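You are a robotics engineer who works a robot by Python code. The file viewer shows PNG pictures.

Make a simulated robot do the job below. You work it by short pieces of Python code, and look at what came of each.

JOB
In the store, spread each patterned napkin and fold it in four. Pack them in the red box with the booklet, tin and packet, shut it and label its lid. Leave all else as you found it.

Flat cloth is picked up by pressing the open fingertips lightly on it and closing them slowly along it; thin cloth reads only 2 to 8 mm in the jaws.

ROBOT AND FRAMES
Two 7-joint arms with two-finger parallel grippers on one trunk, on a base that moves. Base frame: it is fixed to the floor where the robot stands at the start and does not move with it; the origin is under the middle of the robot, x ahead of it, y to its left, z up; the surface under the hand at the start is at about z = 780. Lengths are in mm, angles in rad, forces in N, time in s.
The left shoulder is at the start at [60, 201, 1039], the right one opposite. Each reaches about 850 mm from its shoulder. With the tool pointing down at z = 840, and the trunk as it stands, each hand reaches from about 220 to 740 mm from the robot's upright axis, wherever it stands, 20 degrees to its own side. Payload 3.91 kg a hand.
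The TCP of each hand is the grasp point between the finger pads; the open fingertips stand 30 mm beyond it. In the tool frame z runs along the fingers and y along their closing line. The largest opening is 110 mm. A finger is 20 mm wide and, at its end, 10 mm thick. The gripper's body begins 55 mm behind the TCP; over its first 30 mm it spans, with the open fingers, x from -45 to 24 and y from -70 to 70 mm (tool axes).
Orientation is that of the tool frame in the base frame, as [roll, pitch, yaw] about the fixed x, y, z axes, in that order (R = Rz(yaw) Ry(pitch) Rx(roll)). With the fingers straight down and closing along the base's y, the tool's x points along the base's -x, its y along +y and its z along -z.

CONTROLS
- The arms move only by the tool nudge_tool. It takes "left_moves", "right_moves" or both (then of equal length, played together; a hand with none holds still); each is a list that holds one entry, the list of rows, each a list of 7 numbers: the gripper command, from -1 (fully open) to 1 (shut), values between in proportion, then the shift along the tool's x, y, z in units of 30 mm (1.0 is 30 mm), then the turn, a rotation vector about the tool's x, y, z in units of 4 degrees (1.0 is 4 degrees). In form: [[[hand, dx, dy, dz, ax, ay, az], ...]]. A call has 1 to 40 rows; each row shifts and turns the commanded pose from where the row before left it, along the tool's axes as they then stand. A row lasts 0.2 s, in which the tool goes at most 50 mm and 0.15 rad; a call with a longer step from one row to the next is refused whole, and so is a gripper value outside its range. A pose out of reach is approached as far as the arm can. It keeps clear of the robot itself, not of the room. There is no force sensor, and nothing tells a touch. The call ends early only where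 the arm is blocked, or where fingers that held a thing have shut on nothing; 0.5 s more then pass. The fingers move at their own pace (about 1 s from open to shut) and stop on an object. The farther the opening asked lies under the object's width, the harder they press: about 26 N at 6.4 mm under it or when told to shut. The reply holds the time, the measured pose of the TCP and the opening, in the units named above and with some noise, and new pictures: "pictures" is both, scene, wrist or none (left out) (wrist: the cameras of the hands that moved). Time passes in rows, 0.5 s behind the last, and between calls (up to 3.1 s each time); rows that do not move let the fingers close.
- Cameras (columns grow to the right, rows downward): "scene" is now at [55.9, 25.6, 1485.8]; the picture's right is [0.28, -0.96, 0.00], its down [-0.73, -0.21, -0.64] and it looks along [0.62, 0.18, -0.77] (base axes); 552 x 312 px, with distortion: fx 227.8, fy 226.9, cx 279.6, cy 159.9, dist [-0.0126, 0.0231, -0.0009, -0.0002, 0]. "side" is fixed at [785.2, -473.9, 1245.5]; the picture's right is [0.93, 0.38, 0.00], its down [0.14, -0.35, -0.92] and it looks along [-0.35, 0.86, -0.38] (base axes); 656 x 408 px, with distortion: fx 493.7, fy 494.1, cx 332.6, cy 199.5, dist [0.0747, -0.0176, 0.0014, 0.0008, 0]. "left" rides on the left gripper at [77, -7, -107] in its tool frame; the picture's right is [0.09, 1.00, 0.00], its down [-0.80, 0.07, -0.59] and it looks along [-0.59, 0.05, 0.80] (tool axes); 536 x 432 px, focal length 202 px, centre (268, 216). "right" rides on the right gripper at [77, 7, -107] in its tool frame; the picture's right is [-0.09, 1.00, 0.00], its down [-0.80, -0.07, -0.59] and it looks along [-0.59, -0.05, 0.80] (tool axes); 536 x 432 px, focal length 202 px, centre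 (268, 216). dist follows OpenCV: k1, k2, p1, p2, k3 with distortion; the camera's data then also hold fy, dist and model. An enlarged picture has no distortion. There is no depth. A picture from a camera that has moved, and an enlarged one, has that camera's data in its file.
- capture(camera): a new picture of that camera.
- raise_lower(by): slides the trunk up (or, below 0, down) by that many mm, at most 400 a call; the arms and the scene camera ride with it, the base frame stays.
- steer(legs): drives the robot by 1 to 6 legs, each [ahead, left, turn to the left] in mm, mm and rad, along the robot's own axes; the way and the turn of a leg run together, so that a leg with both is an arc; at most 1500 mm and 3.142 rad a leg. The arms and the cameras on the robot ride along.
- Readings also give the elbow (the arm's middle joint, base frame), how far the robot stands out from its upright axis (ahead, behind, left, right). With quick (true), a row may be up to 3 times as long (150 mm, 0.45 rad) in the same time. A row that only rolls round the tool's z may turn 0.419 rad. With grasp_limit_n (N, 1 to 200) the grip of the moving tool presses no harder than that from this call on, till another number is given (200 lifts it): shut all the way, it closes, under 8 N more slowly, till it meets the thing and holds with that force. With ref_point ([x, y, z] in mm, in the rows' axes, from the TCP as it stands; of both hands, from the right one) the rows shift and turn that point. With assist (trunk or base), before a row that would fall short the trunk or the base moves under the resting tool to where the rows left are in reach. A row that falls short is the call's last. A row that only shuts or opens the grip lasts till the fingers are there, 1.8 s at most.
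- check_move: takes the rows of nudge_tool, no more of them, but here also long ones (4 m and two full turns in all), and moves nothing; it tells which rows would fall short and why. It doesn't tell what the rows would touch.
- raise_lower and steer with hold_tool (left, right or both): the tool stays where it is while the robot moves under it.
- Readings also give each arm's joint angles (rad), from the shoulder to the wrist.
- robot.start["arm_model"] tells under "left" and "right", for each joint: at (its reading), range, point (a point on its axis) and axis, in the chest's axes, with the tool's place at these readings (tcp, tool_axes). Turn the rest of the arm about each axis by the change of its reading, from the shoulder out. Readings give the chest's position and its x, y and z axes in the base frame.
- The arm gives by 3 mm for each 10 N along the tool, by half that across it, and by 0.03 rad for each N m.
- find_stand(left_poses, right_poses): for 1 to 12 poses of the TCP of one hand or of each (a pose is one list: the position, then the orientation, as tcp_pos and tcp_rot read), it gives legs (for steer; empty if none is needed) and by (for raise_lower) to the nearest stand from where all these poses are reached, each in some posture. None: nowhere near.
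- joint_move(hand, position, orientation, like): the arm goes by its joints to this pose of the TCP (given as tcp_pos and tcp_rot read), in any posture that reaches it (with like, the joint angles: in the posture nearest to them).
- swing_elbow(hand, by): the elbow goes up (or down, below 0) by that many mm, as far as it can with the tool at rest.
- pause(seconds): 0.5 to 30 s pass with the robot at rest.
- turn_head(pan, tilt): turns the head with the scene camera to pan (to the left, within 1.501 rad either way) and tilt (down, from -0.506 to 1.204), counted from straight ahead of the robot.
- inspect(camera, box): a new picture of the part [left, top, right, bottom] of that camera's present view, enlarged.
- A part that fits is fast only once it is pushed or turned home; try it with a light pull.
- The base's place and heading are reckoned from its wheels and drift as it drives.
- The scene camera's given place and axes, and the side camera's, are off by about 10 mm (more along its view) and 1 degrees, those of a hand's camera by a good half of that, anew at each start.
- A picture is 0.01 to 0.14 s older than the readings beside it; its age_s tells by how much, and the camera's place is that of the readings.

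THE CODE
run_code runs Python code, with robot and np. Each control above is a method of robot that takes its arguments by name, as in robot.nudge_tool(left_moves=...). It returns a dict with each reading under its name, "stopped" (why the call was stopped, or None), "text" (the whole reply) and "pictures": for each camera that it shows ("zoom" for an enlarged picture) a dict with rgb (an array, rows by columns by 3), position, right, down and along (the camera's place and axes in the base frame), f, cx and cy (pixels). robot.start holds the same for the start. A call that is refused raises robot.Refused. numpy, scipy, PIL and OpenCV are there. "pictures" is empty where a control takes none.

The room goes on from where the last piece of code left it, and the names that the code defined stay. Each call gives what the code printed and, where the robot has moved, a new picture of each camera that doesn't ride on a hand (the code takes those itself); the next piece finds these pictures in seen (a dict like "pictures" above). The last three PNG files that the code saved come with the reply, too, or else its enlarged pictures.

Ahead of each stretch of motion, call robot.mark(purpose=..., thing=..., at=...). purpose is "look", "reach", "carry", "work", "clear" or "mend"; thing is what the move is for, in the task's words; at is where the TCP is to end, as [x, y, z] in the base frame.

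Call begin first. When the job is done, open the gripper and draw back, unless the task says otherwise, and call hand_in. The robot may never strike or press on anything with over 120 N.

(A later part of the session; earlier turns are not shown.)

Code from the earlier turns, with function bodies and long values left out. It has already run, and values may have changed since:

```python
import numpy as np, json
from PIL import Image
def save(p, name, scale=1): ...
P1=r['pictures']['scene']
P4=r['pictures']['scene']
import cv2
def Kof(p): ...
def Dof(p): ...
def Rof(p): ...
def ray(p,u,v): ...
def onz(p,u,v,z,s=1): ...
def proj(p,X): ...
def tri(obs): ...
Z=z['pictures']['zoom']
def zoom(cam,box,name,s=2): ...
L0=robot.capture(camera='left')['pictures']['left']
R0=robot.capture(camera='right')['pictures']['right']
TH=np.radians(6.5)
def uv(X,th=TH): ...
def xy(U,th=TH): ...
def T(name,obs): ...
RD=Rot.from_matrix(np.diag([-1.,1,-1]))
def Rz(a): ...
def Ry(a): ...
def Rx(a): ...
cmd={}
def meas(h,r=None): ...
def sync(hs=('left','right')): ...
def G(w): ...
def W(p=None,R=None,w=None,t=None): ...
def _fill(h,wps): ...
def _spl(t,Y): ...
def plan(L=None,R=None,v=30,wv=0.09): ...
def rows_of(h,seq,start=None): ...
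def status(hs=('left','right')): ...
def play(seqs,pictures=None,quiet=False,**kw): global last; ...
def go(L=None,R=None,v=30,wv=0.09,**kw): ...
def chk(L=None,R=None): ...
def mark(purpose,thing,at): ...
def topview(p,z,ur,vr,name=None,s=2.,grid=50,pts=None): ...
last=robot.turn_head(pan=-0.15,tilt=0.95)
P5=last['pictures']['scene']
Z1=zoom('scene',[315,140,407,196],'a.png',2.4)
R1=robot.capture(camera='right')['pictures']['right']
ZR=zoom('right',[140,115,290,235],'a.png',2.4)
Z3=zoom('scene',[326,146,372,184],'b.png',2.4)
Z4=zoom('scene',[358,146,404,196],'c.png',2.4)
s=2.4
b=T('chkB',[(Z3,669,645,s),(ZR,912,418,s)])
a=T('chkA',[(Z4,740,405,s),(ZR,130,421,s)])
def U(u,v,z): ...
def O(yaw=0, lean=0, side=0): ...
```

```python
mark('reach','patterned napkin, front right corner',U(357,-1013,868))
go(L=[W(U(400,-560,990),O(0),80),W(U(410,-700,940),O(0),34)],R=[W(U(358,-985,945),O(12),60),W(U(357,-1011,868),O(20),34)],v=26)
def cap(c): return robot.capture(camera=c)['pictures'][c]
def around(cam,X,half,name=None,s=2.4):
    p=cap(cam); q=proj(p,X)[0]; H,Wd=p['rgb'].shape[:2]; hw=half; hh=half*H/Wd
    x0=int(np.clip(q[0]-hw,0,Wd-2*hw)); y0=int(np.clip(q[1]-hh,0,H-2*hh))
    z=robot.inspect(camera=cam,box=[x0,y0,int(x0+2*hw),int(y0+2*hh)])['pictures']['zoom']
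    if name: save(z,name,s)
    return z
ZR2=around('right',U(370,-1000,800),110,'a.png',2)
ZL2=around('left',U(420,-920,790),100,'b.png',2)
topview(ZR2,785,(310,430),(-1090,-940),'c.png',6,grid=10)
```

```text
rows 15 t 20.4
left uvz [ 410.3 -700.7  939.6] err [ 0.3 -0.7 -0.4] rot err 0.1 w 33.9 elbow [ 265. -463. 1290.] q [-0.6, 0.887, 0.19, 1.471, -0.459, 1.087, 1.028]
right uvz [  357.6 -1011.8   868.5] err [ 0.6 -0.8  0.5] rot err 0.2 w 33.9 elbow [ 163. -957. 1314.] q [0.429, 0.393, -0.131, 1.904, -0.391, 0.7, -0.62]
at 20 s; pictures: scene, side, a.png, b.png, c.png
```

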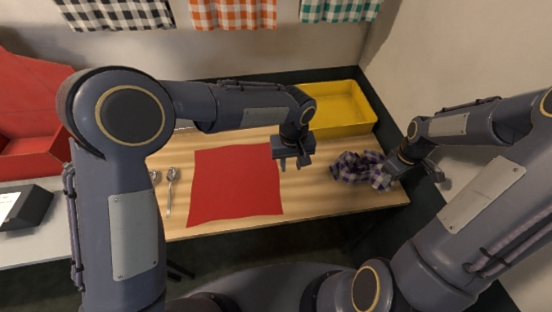

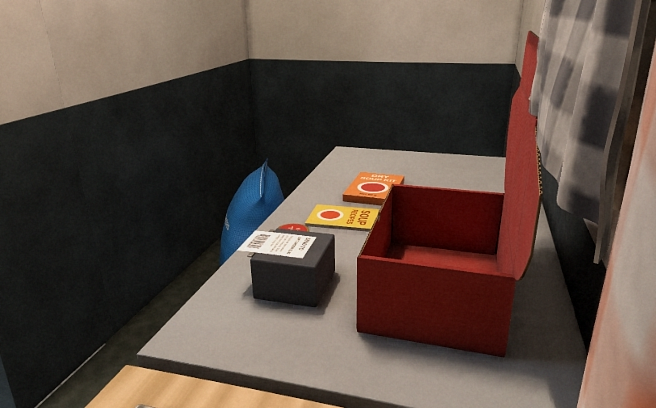

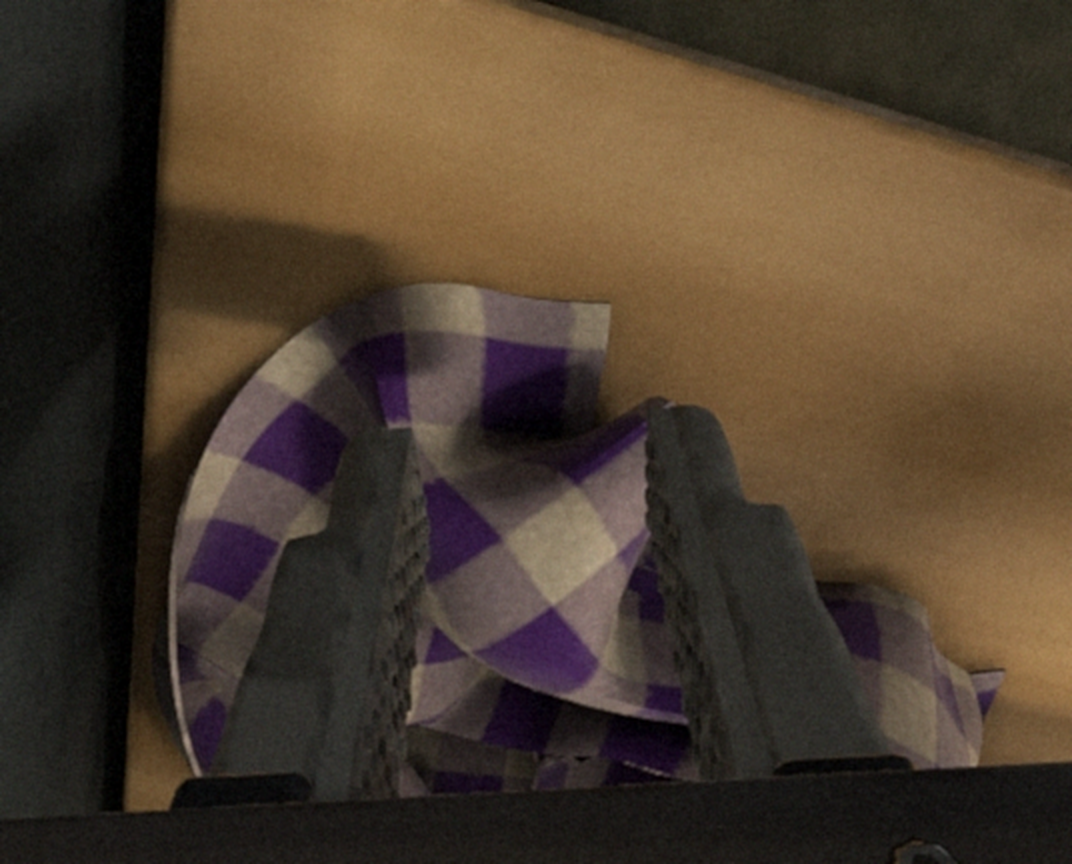

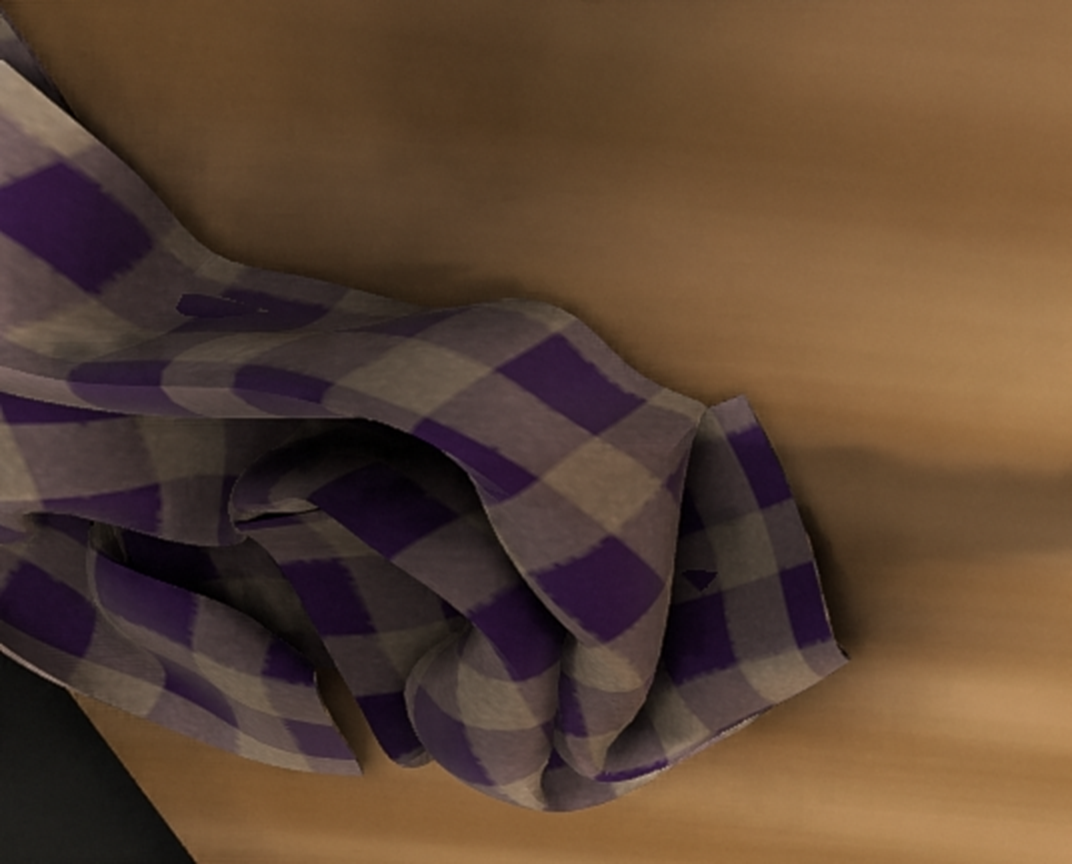

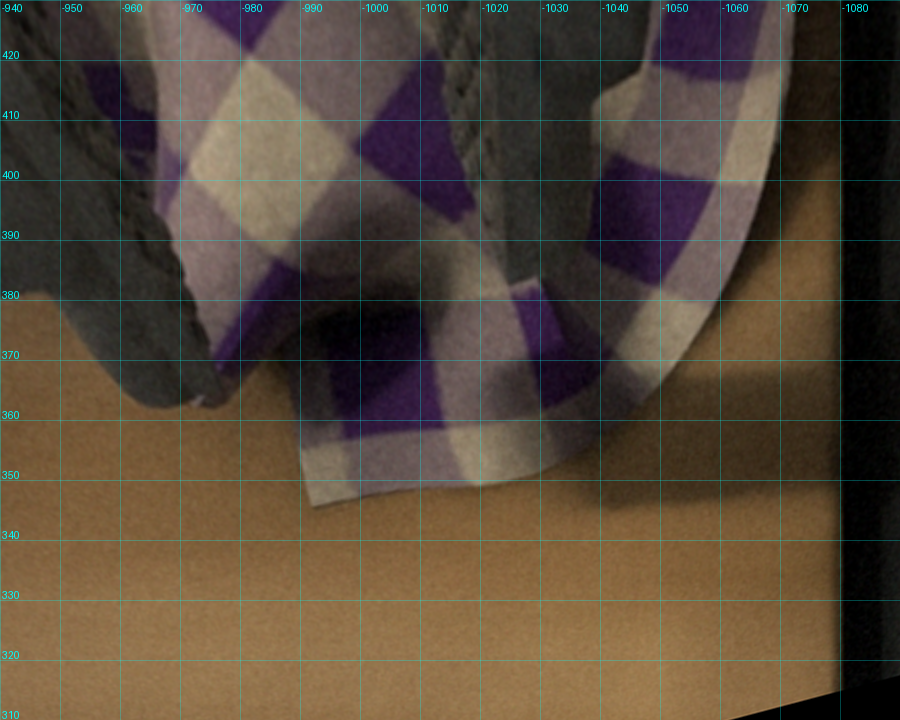

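```python
def tool2w(h,q,r=None):
    p,R=meas(h,r); return p+R.apply(q)
print(proj(ZR2,tool2w('right',[[10,-17,30],[10,17,30],[10,27,30],[10,-27,30]]))*2)
T('A',[(ZR,369,100,2.4),(ZR2,611,304,2)])
T('C',[(ZR,1112,388,2.4),(ZR2,1004,669,2),(ZL2,745,397,2)])
T('B',[(ZR,567,924,2.4),(ZL2,362,774,2)])
T('ridge',[(ZR2,408,333,2),(ZR,176,210,2.4)])
mark('reach','patterned napkin, front right corner',U(356,-1014,811))
go(R=[W(U(355,-1014,835),O(20),34),W(U(356,-1014,813),O(20),34)],v=14)
ZR3=around('right',U(360,-1010,790),80,'a.png',2)
```

```text
[[381.6 417. ]
 [603.2 399. ]
 [669.4 393.6]
 [317.4 422.3]]
A [ 457.4 -945.3  780.7] uv [ 347.4 -991.   780.7] [0.4, 0.4]
C [ 506.3 -809.4  782.7] uv [ 411.4 -861.5  782.7] [2.3, 1.2, 3.4]
B [ 643.2 -941.1  778.1] uv [  532.6 -1007.9   778.1] [5.7, 5.7]
ridge [ 475.2 -982.3  788.3] uv [  360.9 -1029.8   788.3] [0.5, 0.5]
rows 4 t 21.6
right uvz [  356.2 -1014.3   812.7] err [ 0.2 -0.3 -0.3] rot err 0.3 w 33.9 elbow [ 198. -972. 1286.] q [0.464, 0.534, -0.155, 1.906, -0.414, 0.548, -0.609]
at 22 s; pictures: scene, side, a.png
```

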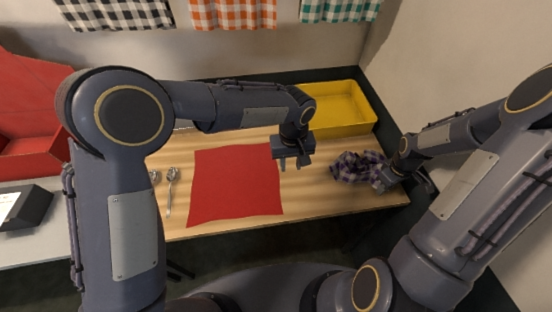

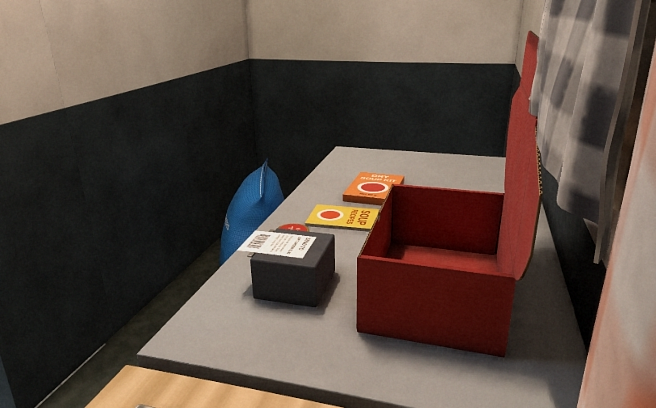

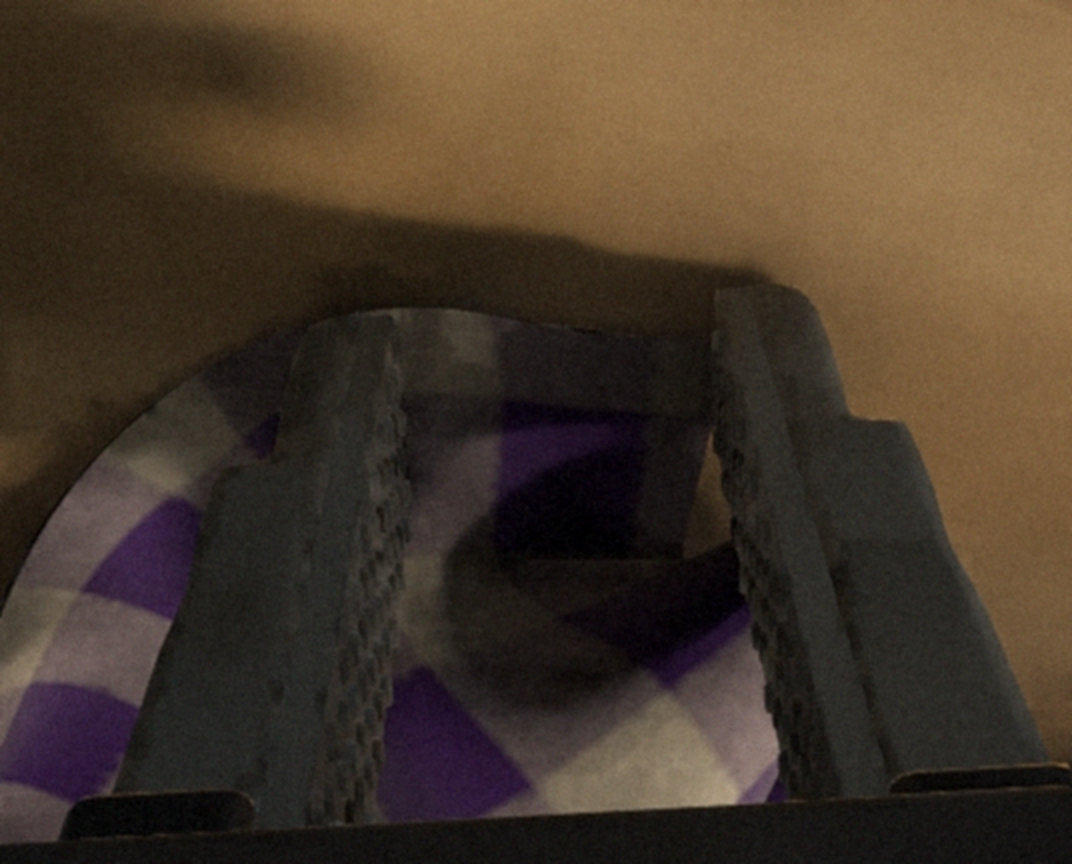

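```python
go(R=[W(U(356.5,-1015,808),O(20),34)],v=4)
```

```text
rows 2 t 22.3
right uvz [  356.9 -1015.3   810.3] err [ 0.4 -0.3  2.3] rot err 0.1 w 33.6 elbow [ 200. -973. 1284.] q [0.468, 0.543, -0.155, 1.902, -0.414, 0.539, -0.611]
at 22 s; pictures: scene, side
```

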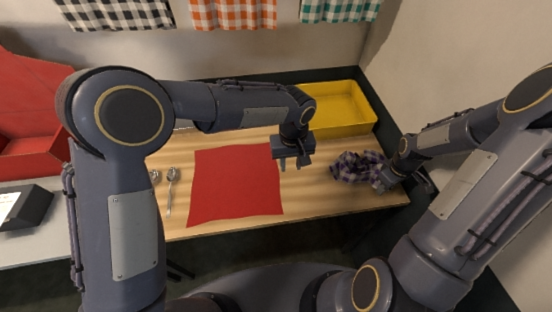

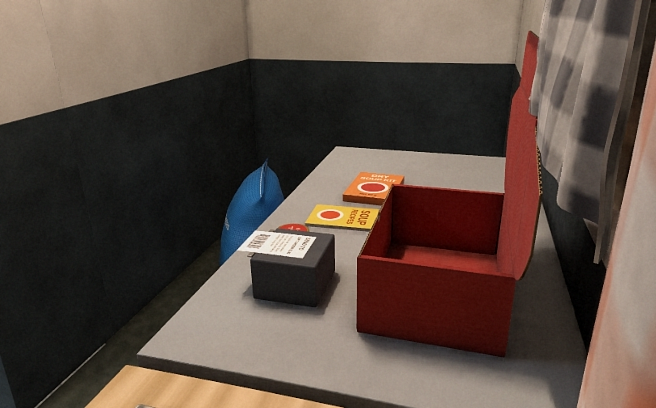

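```python
def jaws(ws,hs,**kw):
    return play({h:[(cmd[h][0],cmd[h][1],G(w)) for w in ws] for h in hs},**kw)
mark('reach','patterned napkin, front right corner',cmd['right'][0])
jaws([29,24,19,14,8,0,0],['right'])
ZR3=around('right',U(360,-1010,790),80,'a.png',2)
Z5=around('scene',U(370,-1000,790),30,'b.png',2)
```

```text
rows 7 t 24.9
right uvz [  357.1 -1015.9   810.2] err [ 0.6 -0.9  2.2] rot err 0.2 w 0.0 elbow [ 200. -973. 1284.] q [0.468, 0.541, -0.157, 1.902, -0.414, 0.538, -0.609]
at 25 s; pictures: scene, side, a.png, b.png
```

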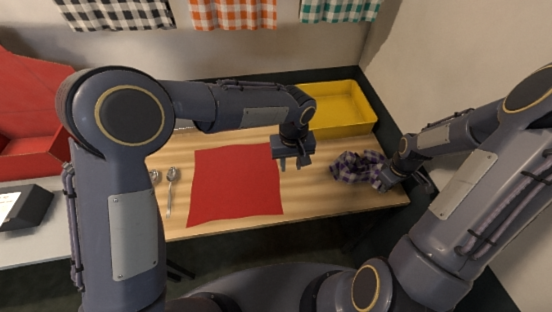

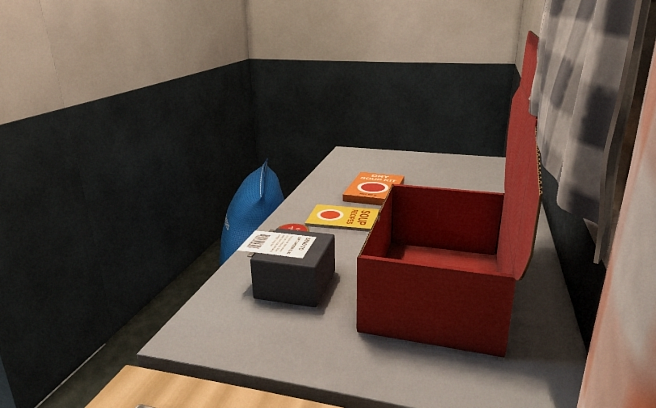

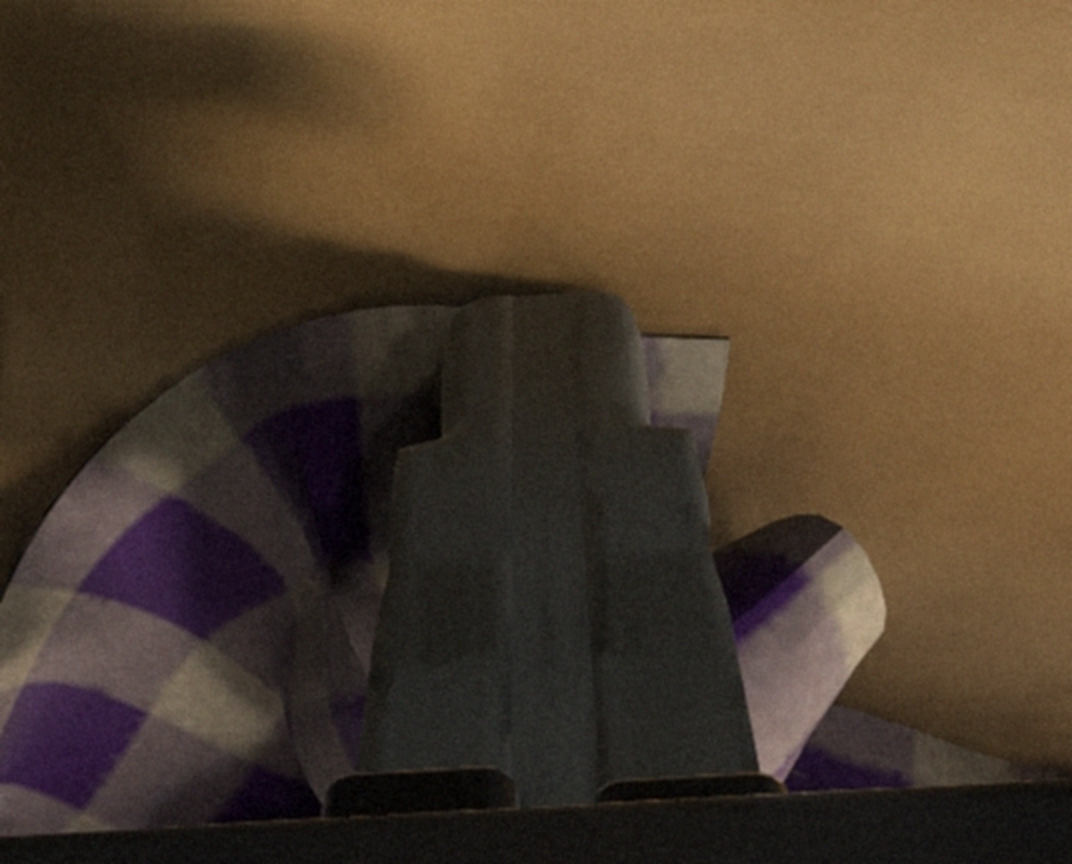

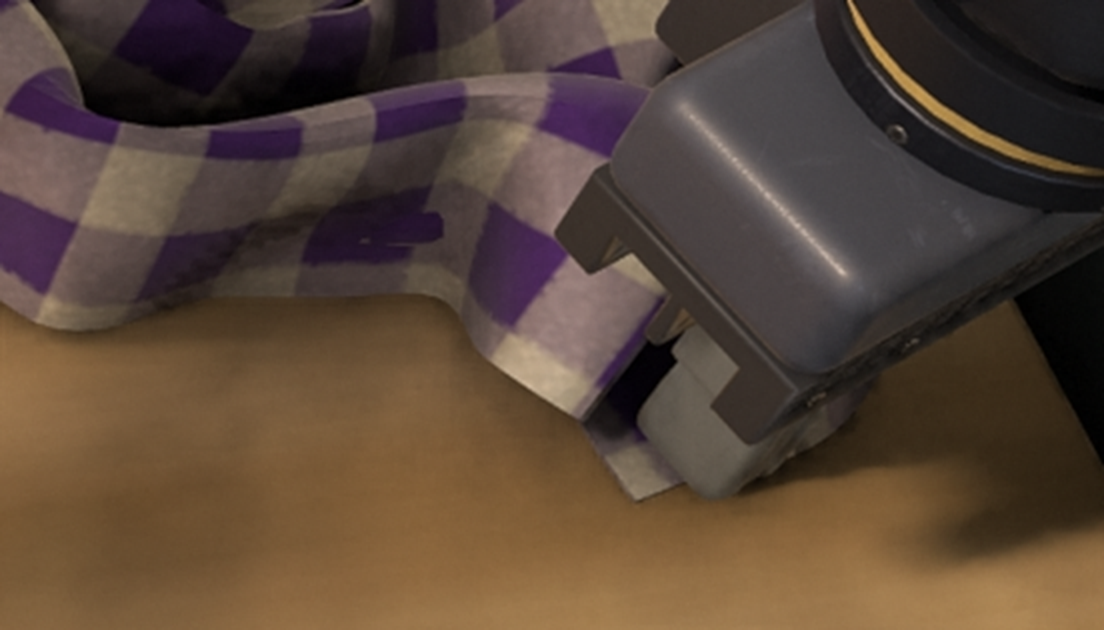

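```python
ZLt=around('left',tool2w('left',[10,0,15]),45,'a.png',2)
print(proj(ZLt,tool2w('left',[[10,-17,30],[10,17,30],[10,0,30]]))*2)
ZRt=around('right',tool2w('right',[10,0,15]),45,'b.png',2)
print(proj(ZRt,tool2w('right',[[10,0,30]]))*2)
R3=cap('right'); save(R3,'c.png',2)
for nm,p,rr in (('L0',L0,robot.start),('R0',R0,robot.start)):
    h='left' if nm=='L0' else 'right'
    print(nm,proj(p,tool2w(h,[[10,-55,30],[10,55,30]],rr))*2)
    q,Rr=meas(h,rr); print(Rr.inv().apply(p['position']-q), Rr.inv().apply(Rof(p).T).round(3).tolist())
```

```text
[[263.2 297.7]
 [804.3 340.8]
 [535.3 319.4]]
[[547.7 327.6]]
L0 [[388.6 349.4]
 [683.1 373.2]]
[  77.7   -6.7 -106.6] [[0.088, 0.996, 0.002], [-0.802, 0.072, -0.593], [-0.591, 0.051, 0.805]]
R0 [[387.7 370.4]
 [681.9 347. ]]
[  77.     7.5 -107.2] [[-0.088, 0.996, 0.001], [-0.802, -0.07, -0.594], [-0.591, -0.053, 0.805]]
at 25 s; pictures: a.png, b.png, c.png
```

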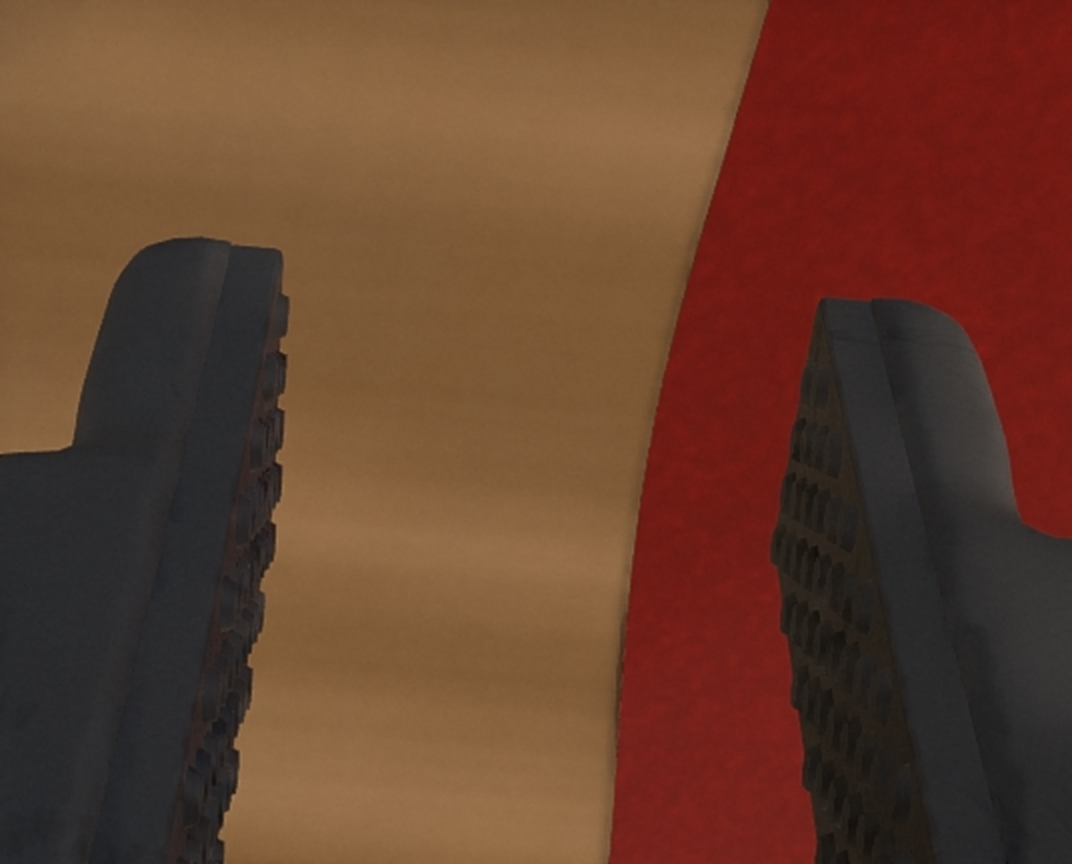

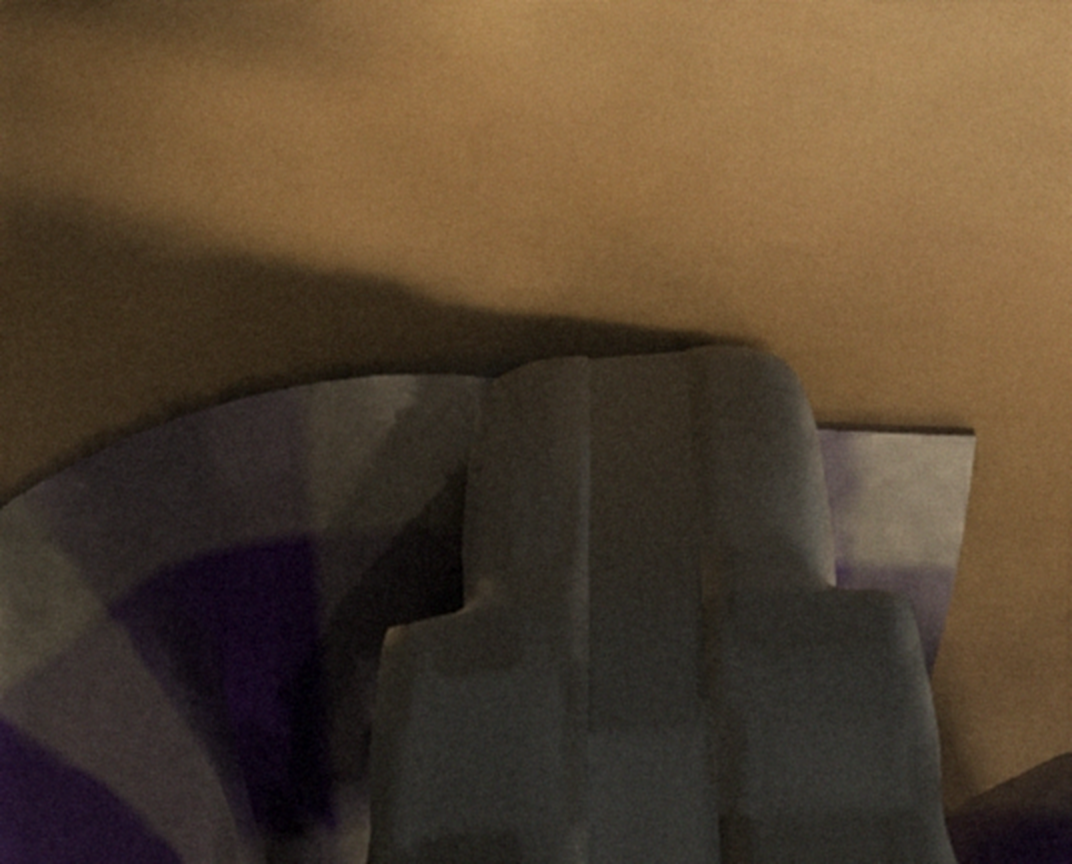

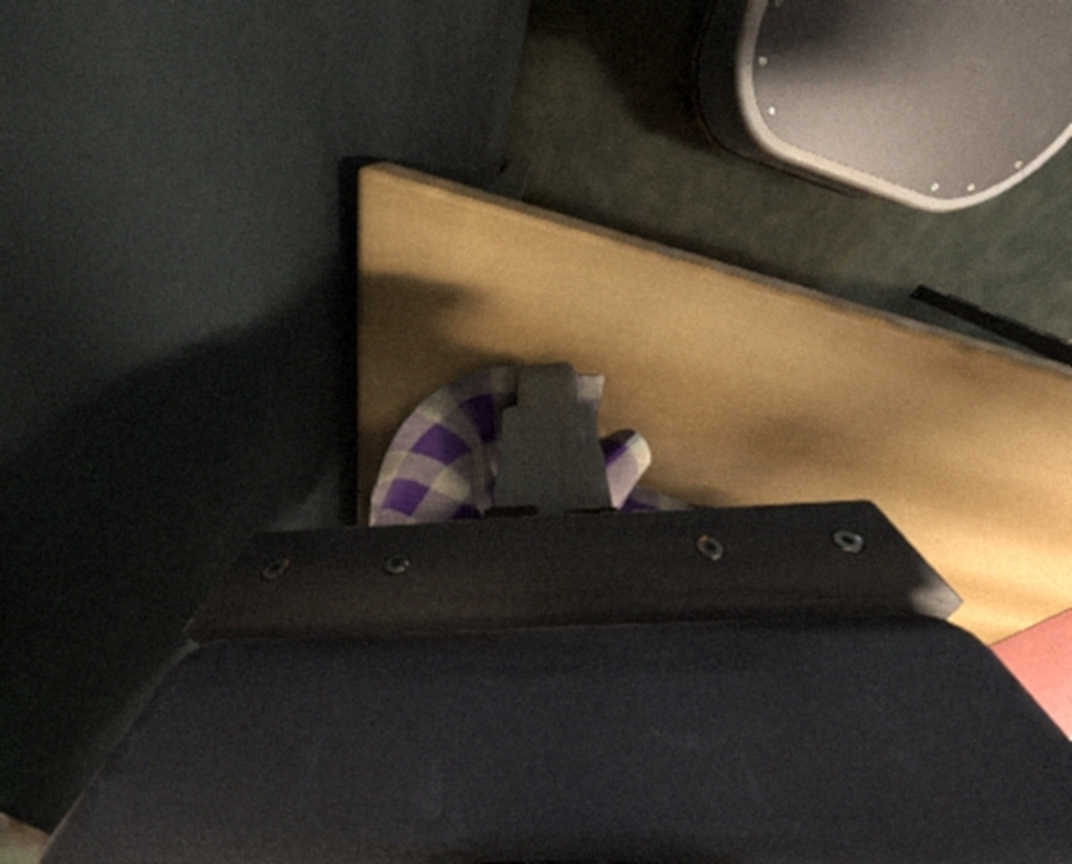

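```python
CORR={'left':(1.1,-2.8),'right':(5.7,1.6)}
def fix(p,cam):
    if cam in CORR and not p.get('fixed'):
        p['raw_position']=np.array(p['position'],float)
        p['position']=p['raw_position']-CORR[cam][0]*np.array(p['right'])-CORR[cam][1]*np.array(p['down']); p['fixed']=True
    p['cam']=cam
    return p
for p_ in (R0,R1,ZR,ZR2,ZR3,ZRt,R3): fix(p_,'right')
for p_ in (L0,ZL2,ZLt): fix(p_,'left')
def cap(c): return fix(robot.capture(camera=c)['pictures'][c],c)
def zoom(cam,box,name=None,s=2):
    z=fix(robot.inspect(camera=cam,box=[int(b) for b in box])['pictures']['zoom'],cam)
    if name: save(z,name,s)
    return z
def around(cam,X,half,name=None,s=2):
    p=cap(cam); q=proj(p,X)[0]; H,Wd=p['rgb'].shape[:2]; hw=half; hh=half*H/Wd
    x0=int(np.clip(q[0]-hw,0,Wd-2*hw)); y0=int(np.clip(q[1]-hh,0,H-2*hh))
    return zoom(cam,[x0,y0,int(x0+2*hw),int(y0+2*hh)],name,s)
print('wall',uv(onz(R3,529,5,0,2)),uv(onz(R3,503,150,0,2)),'table corner',uv(onz(R3,360,167,780,2)))
T('A',[(ZR,369,100,2.4),(ZR2,611,304,2),(ZRt,975,435,2)])
T('C',[(ZR,1112,388,2.4),(ZR2,1004,669,2),(ZL2,745,397,2)])
T('B',[(ZR,567,924,2.4),(ZL2,362,774,2)])
T('ridge foot',[(ZR2,408,333,2),(ZR,176,210,2.4)])
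T('ridge 2',[(ZR2,411,424,2),(ZR,200,297,2.4)])
T('loop',[(ZR2,650,402,2),(ZR,428,178,2.4)])
T('loop2',[(ZR2,566,476,2),(ZR,330,290,2.4)])
T('valley',[(ZR2,346,437,2),(ZR,192,345,2.4)])
T('valley2',[(ZR2,303,403,2),(ZR,143,335,2.4)])
topview(R3,783,(290,430),(-1110,-930),'c.png',5,grid=10)
```

```text
wall [  127.6 -1095.3     0. ] [  322.4 -1096.1     0. ] table corner [  302.4 -1087.2   780. ]
A [ 457.4 -951.2  780.5] uv [ 346.8 -996.9  780.5] [1.0, 0.2, 0.8]
C [ 508.5 -813.7  779. ] uv [ 413.1 -866.   779. ] [1.2, 1.4, 1.8]
B [ 650.3 -949.7  770.5] uv [  538.6 -1017.2   770.5] [3.3, 3.3]
ridge foot [ 474.7 -988.   788.2] uv [  359.8 -1035.4   788.2] [0.4, 0.4]
ridge 2 [ 487.  -982.2  800.2] uv [  372.6 -1031.    800.2] [0.7, 0.7]
loop [ 467.7 -938.5  793.8] uv [ 358.4 -985.4  793.8] [1.3, 1.3]
loop2 [ 480.9 -952.7  812.3] uv [  370.  -1001.    812.3] [0.3, 0.3]
valley [ 500.6 -992.8  788.2] uv [  385.  -1043.1   788.2] [1.1, 1.1]
valley2 [  499.5 -1003.7   783.8] uv [  382.7 -1053.8   783.8] [0.2, 0.2]
at 25 s; pictures: c.png
```

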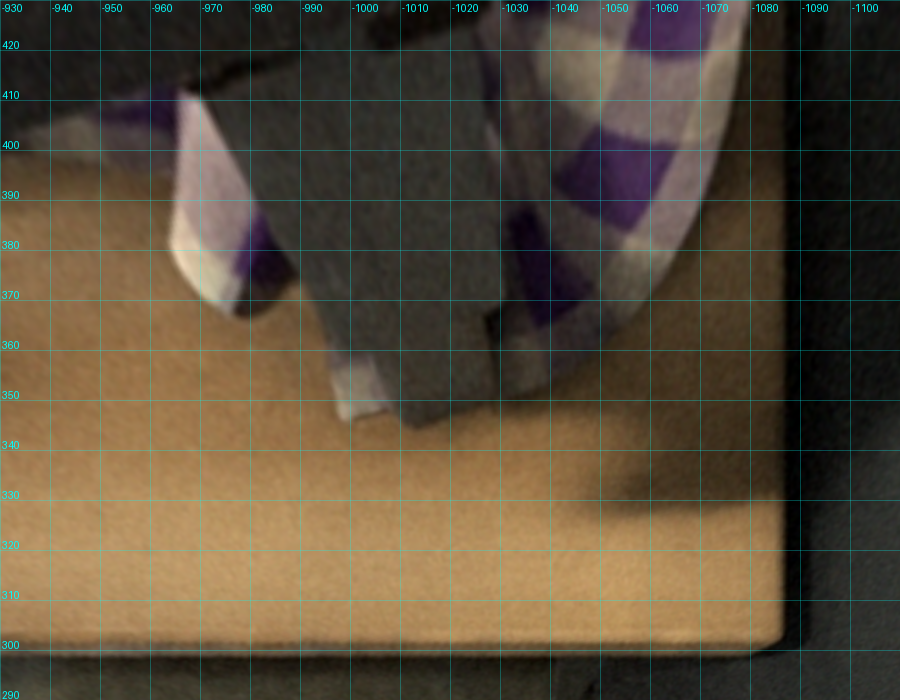

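```python
import itertools
def boxpts(xs,ys,zs): return np.array(list(itertools.product(xs,ys,zs)),float)
ring=np.array([[52*np.cos(a),52*np.sin(a),z] for a in np.arange(0,6.28,.4) for z in (-115,-170,-250)])
HAND=np.vstack([boxpts([-45,24],[-70,70],[-55,-85]),boxpts([-45,30],[-70,70],[-110]),boxpts([62,102],[-28,28],[-130,-92]),ring])
def O2(yaw,ty=0,tx=0): return Rz(np.degrees(TH)+yaw)*RD*Ry(ty)*Rx(tx)
def tipTCP(tip,R,d=30): return np.array(tip)-R.apply([0,0,d])
def ext(p,R):
    X=np.array([uv(a) for a in p+R.apply(HAND)]); return X.min(0).round(),X.max(0).round()
print('now',ext(*cmd['right']))
for ty,tx in ((0,0),(15,0),(15,8),(15,-8),(10,10),(20,10)):
    R_=O2(31,ty,tx); p_=tipTCP(U(363,-1027,786),R_)
    print(ty,tx,ext(p_,R_),'tips',[uv(p_+R_.apply(q)).round(1) for q in ([10,28,30],[-10,28,30],[10,-28,30],[-10,-28,30])])
```

```text
now (array([  251., -1091.,   863.]), array([ 423., -934., 1058.]))
0 0 (array([  261., -1104.,   871.]), array([ 438., -944., 1066.])) tips [array([  340. , -1008.1,   786. ]), array([ 357.2, -997.8,  786. ]), array([  368.8, -1056.2,   786. ]), array([  386. , -1045.9,   786. ])]
15 0 (array([  291., -1088.,   856.]), array([ 476., -926., 1070.])) tips [array([  340.3, -1008. ,   788.6]), array([ 356.9, -998. ,  783.4]), array([  369.1, -1056. ,   788.6]), array([  385.7, -1046. ,   783.4])]
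15 8 (array([  281., -1076.,   846.]), array([ 459., -907., 1069.])) tips [array([  339.6, -1008.7,   784.8]), array([ 356.1, -998.8,  779.6]), array([  369.9, -1055.2,   792.4]), array([  386.4, -1045.3,   787.2])]
15 -8 (array([  301., -1101.,   846.]), array([ 494., -942., 1069.])) tips [array([  341.3, -1007.7,   792.4]), array([ 357.9, -997.7,  787.2]), array([  368.1, -1056.3,   784.8]), array([  384.7, -1046.3,   779.6])]
10 10 (array([  269., -1077.,   849.]), array([ 446., -911., 1070.])) tips [array([  339.6, -1008.9,   782.9]), array([ 356.5, -998.7,  779.5]), array([  369.5, -1055.3,   792.5]), array([  386.4, -1045.1,   789.1])]
20 10 (array([  290., -1068.,   838.]), array([ 469., -888., 1065.])) tips [array([  339.3, -1009.1,   784.9]), array([ 355.4, -999.4,  778. ]), array([  370.6, -1054.6,   794. ]), array([  386.7, -1044.9,   787.1])]
at 25 s; pictures: none, as the robot has not moved
```

```python
RA=O2(31,12,6); pA=tipTCP(U(364,-1027,785.3),RA)
print(ext(pA,RA),[uv(pA+RA.apply(q)).round(1) for q in ([10,28,30],[-10,28,30],[10,-28,30],[-10,-28,30])])
mark('mend','patterned napkin, front right corner',pA)
go(R=[W(cmd['right'][0]+[0,0,16],O(20),0,t=1.5),W(pA+[-3,2,27],O2(29,9,5),56,t=3),W(pA+[0,0,12],RA,56,t=2),W(pA,RA,56,t=2)],v=14)
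ZR3=around('right',U(364,-1027,790),90,'a.png',2)
```

```text
(array([  279., -1081.,   851.]), array([ 456., -918., 1070.])) [array([  340.8, -1008.5,   784.5]), array([ 357.5, -998.4,  780.4]), array([  370.5, -1055.6,   790.2]), array([  387.2, -1045.5,   786.1])]
rows 9 t 27.0
right uvz [  368.  -1021.9   815.2] err [ 0.3 -0.8  0.7] rot err 0.3 w 56.3 elbow [ 232. -942. 1282.] q [0.262, 0.611, -0.272, 1.852, -0.663, 0.66, -0.489]
at 27 s; pictures: scene, side, a.png
```

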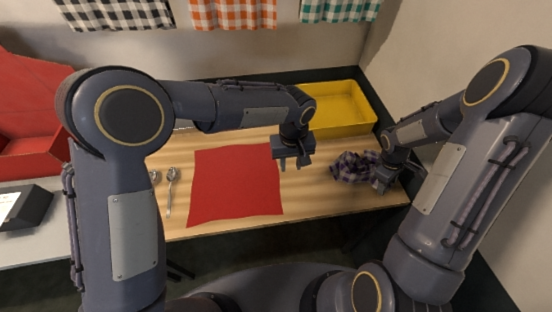

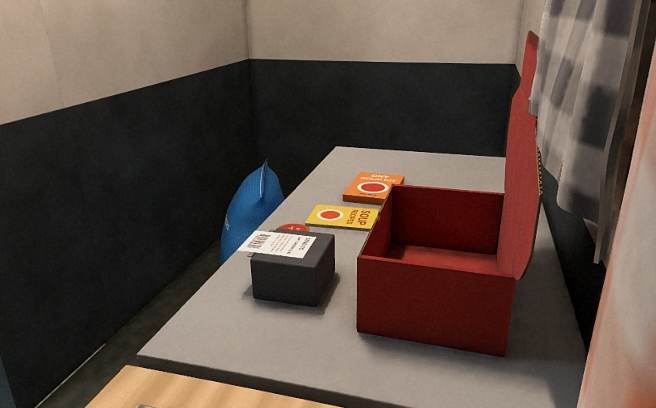

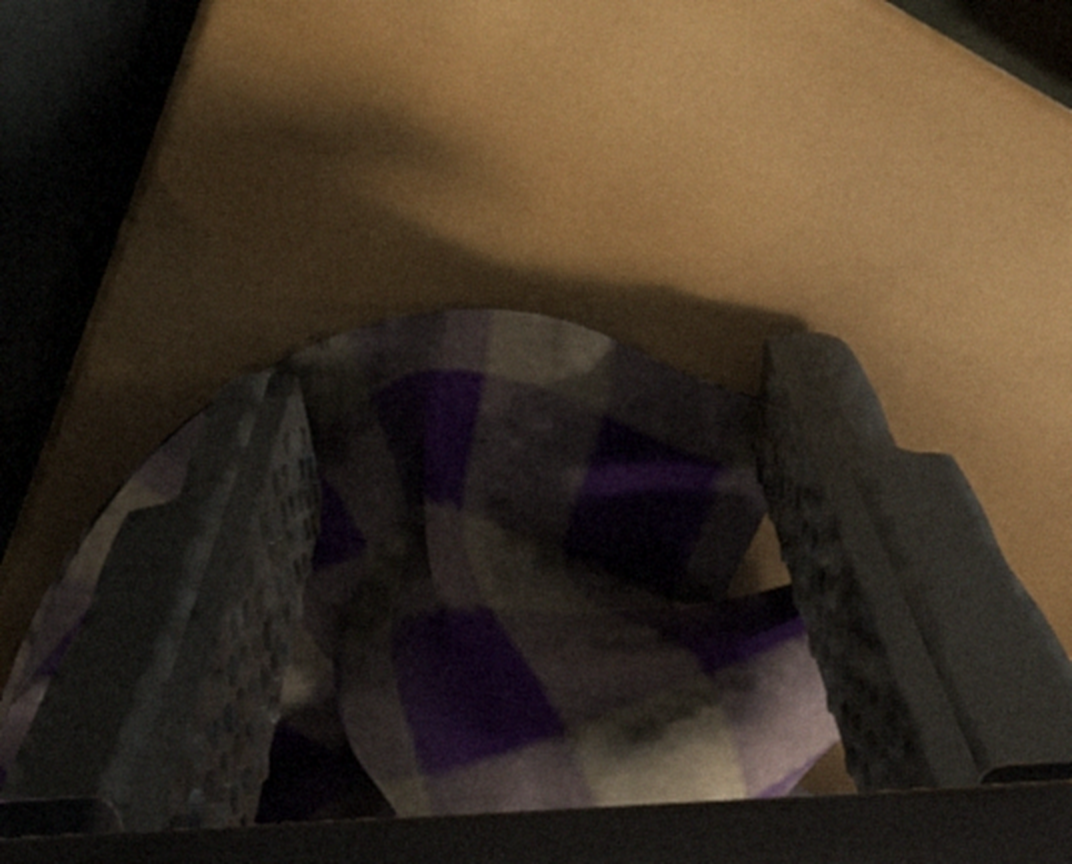

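```python
def sweep(spec,w0,n=9,**kw):
    # spec: hand -> fraction of half-opening the TCP shifts along tool y (+1: the +y finger stays still)
    seqs={}
    for h,k in spec.items():
        p,R=cmd[h]; ws=list(np.linspace(w0,8,n+1)[1:])+[0,0,0]; sq=[]; prev=w0
        for w in ws:
            sq.append((p+R.apply([0,k*(w0-max((w+prev)/2,3))/2,0]),R,G(w))); prev=w
        seqs[h]=sq
    return play(seqs,**kw)
sweep({'right':0.8},56)
ZR3=around('right',tool2w('right',[0,0,25]),90,'a.png',2)
Z5=around('scene',U(370,-1000,790),30,'b.png',2)
```

```text
rows 12 t 29.5
right uvz [  356.4 -1004.8   812.3] err [-0.  -1.5 -0. ] rot err 0.2 w 0.0 elbow [ 232. -934. 1286.] q [0.22, 0.602, -0.291, 1.918, -0.691, 0.625, -0.429]
at 30 s; pictures: scene, side, a.png, b.png
```

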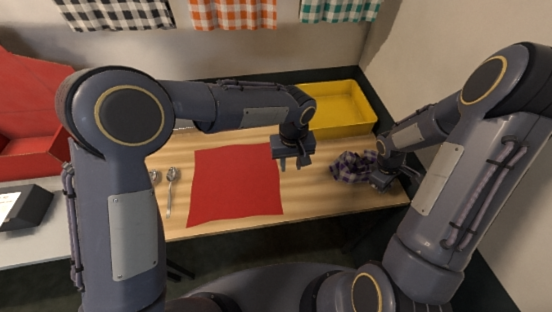

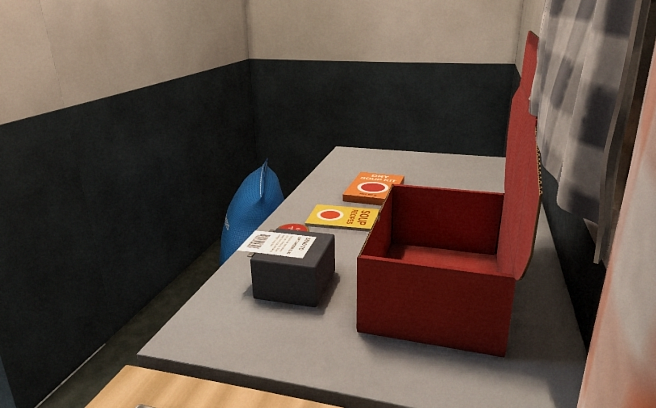

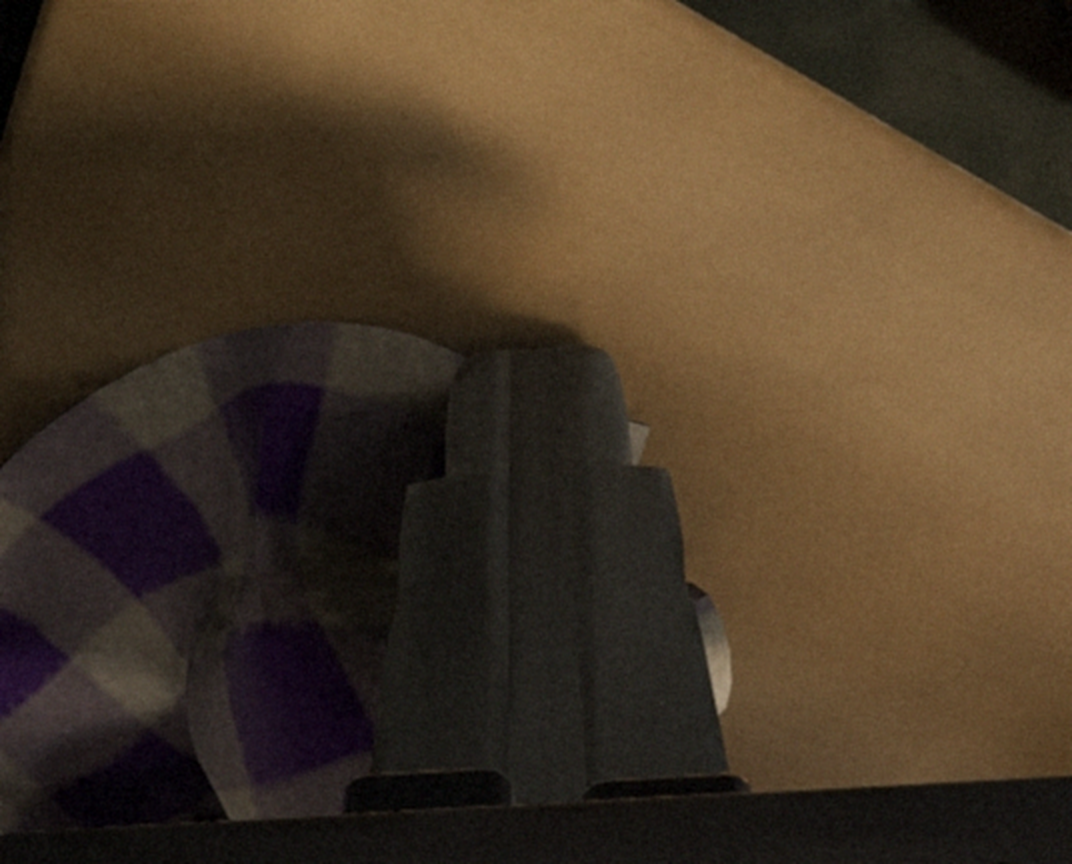

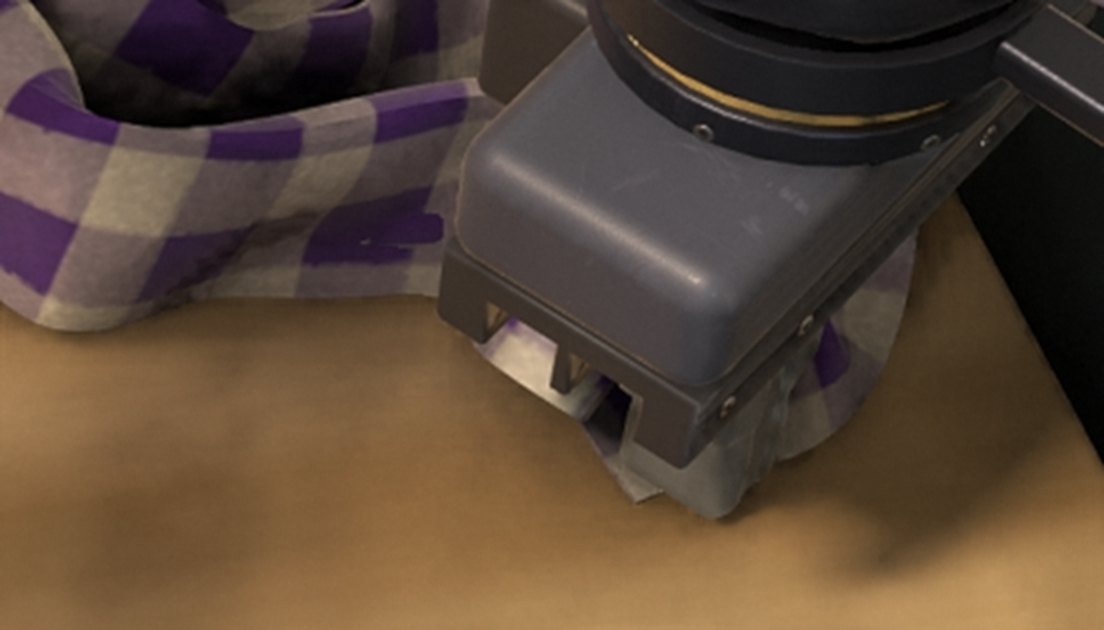

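```python
Z6=zoom('scene',[315,140,407,196],'a.png',2.4)
print(Z1['position'],Z6['position'],Z1['along'],Z6['along'],last['chest position'])
a=topview(Z1,785,(320,560),(-1100,-820),None,4); b=topview(Z6,785,(320,560),(-1100,-820),None,4)
ga=cv2.cvtColor(a,cv2.COLOR_RGB2GRAY); gb=cv2.cvtColor(b,cv2.COLOR_RGB2GRAY)
Image.fromarray(np.dstack([cv2.equalizeHist(ga),cv2.equalizeHist(gb),cv2.equalizeHist(gb)])).save('b.png')
ZL3=around('left',U(400,-960,790),80,'c.png',2)
```

```text
[ 109.1 -600.4 1479.3] [ 110.2 -602.  1479.2] [ 0.6 -0.  -0.8] [ 0.6 -0.  -0.8] [57.6, -594.6, 1038.5]
at 30 s; pictures: a.png, b.png, c.png
```

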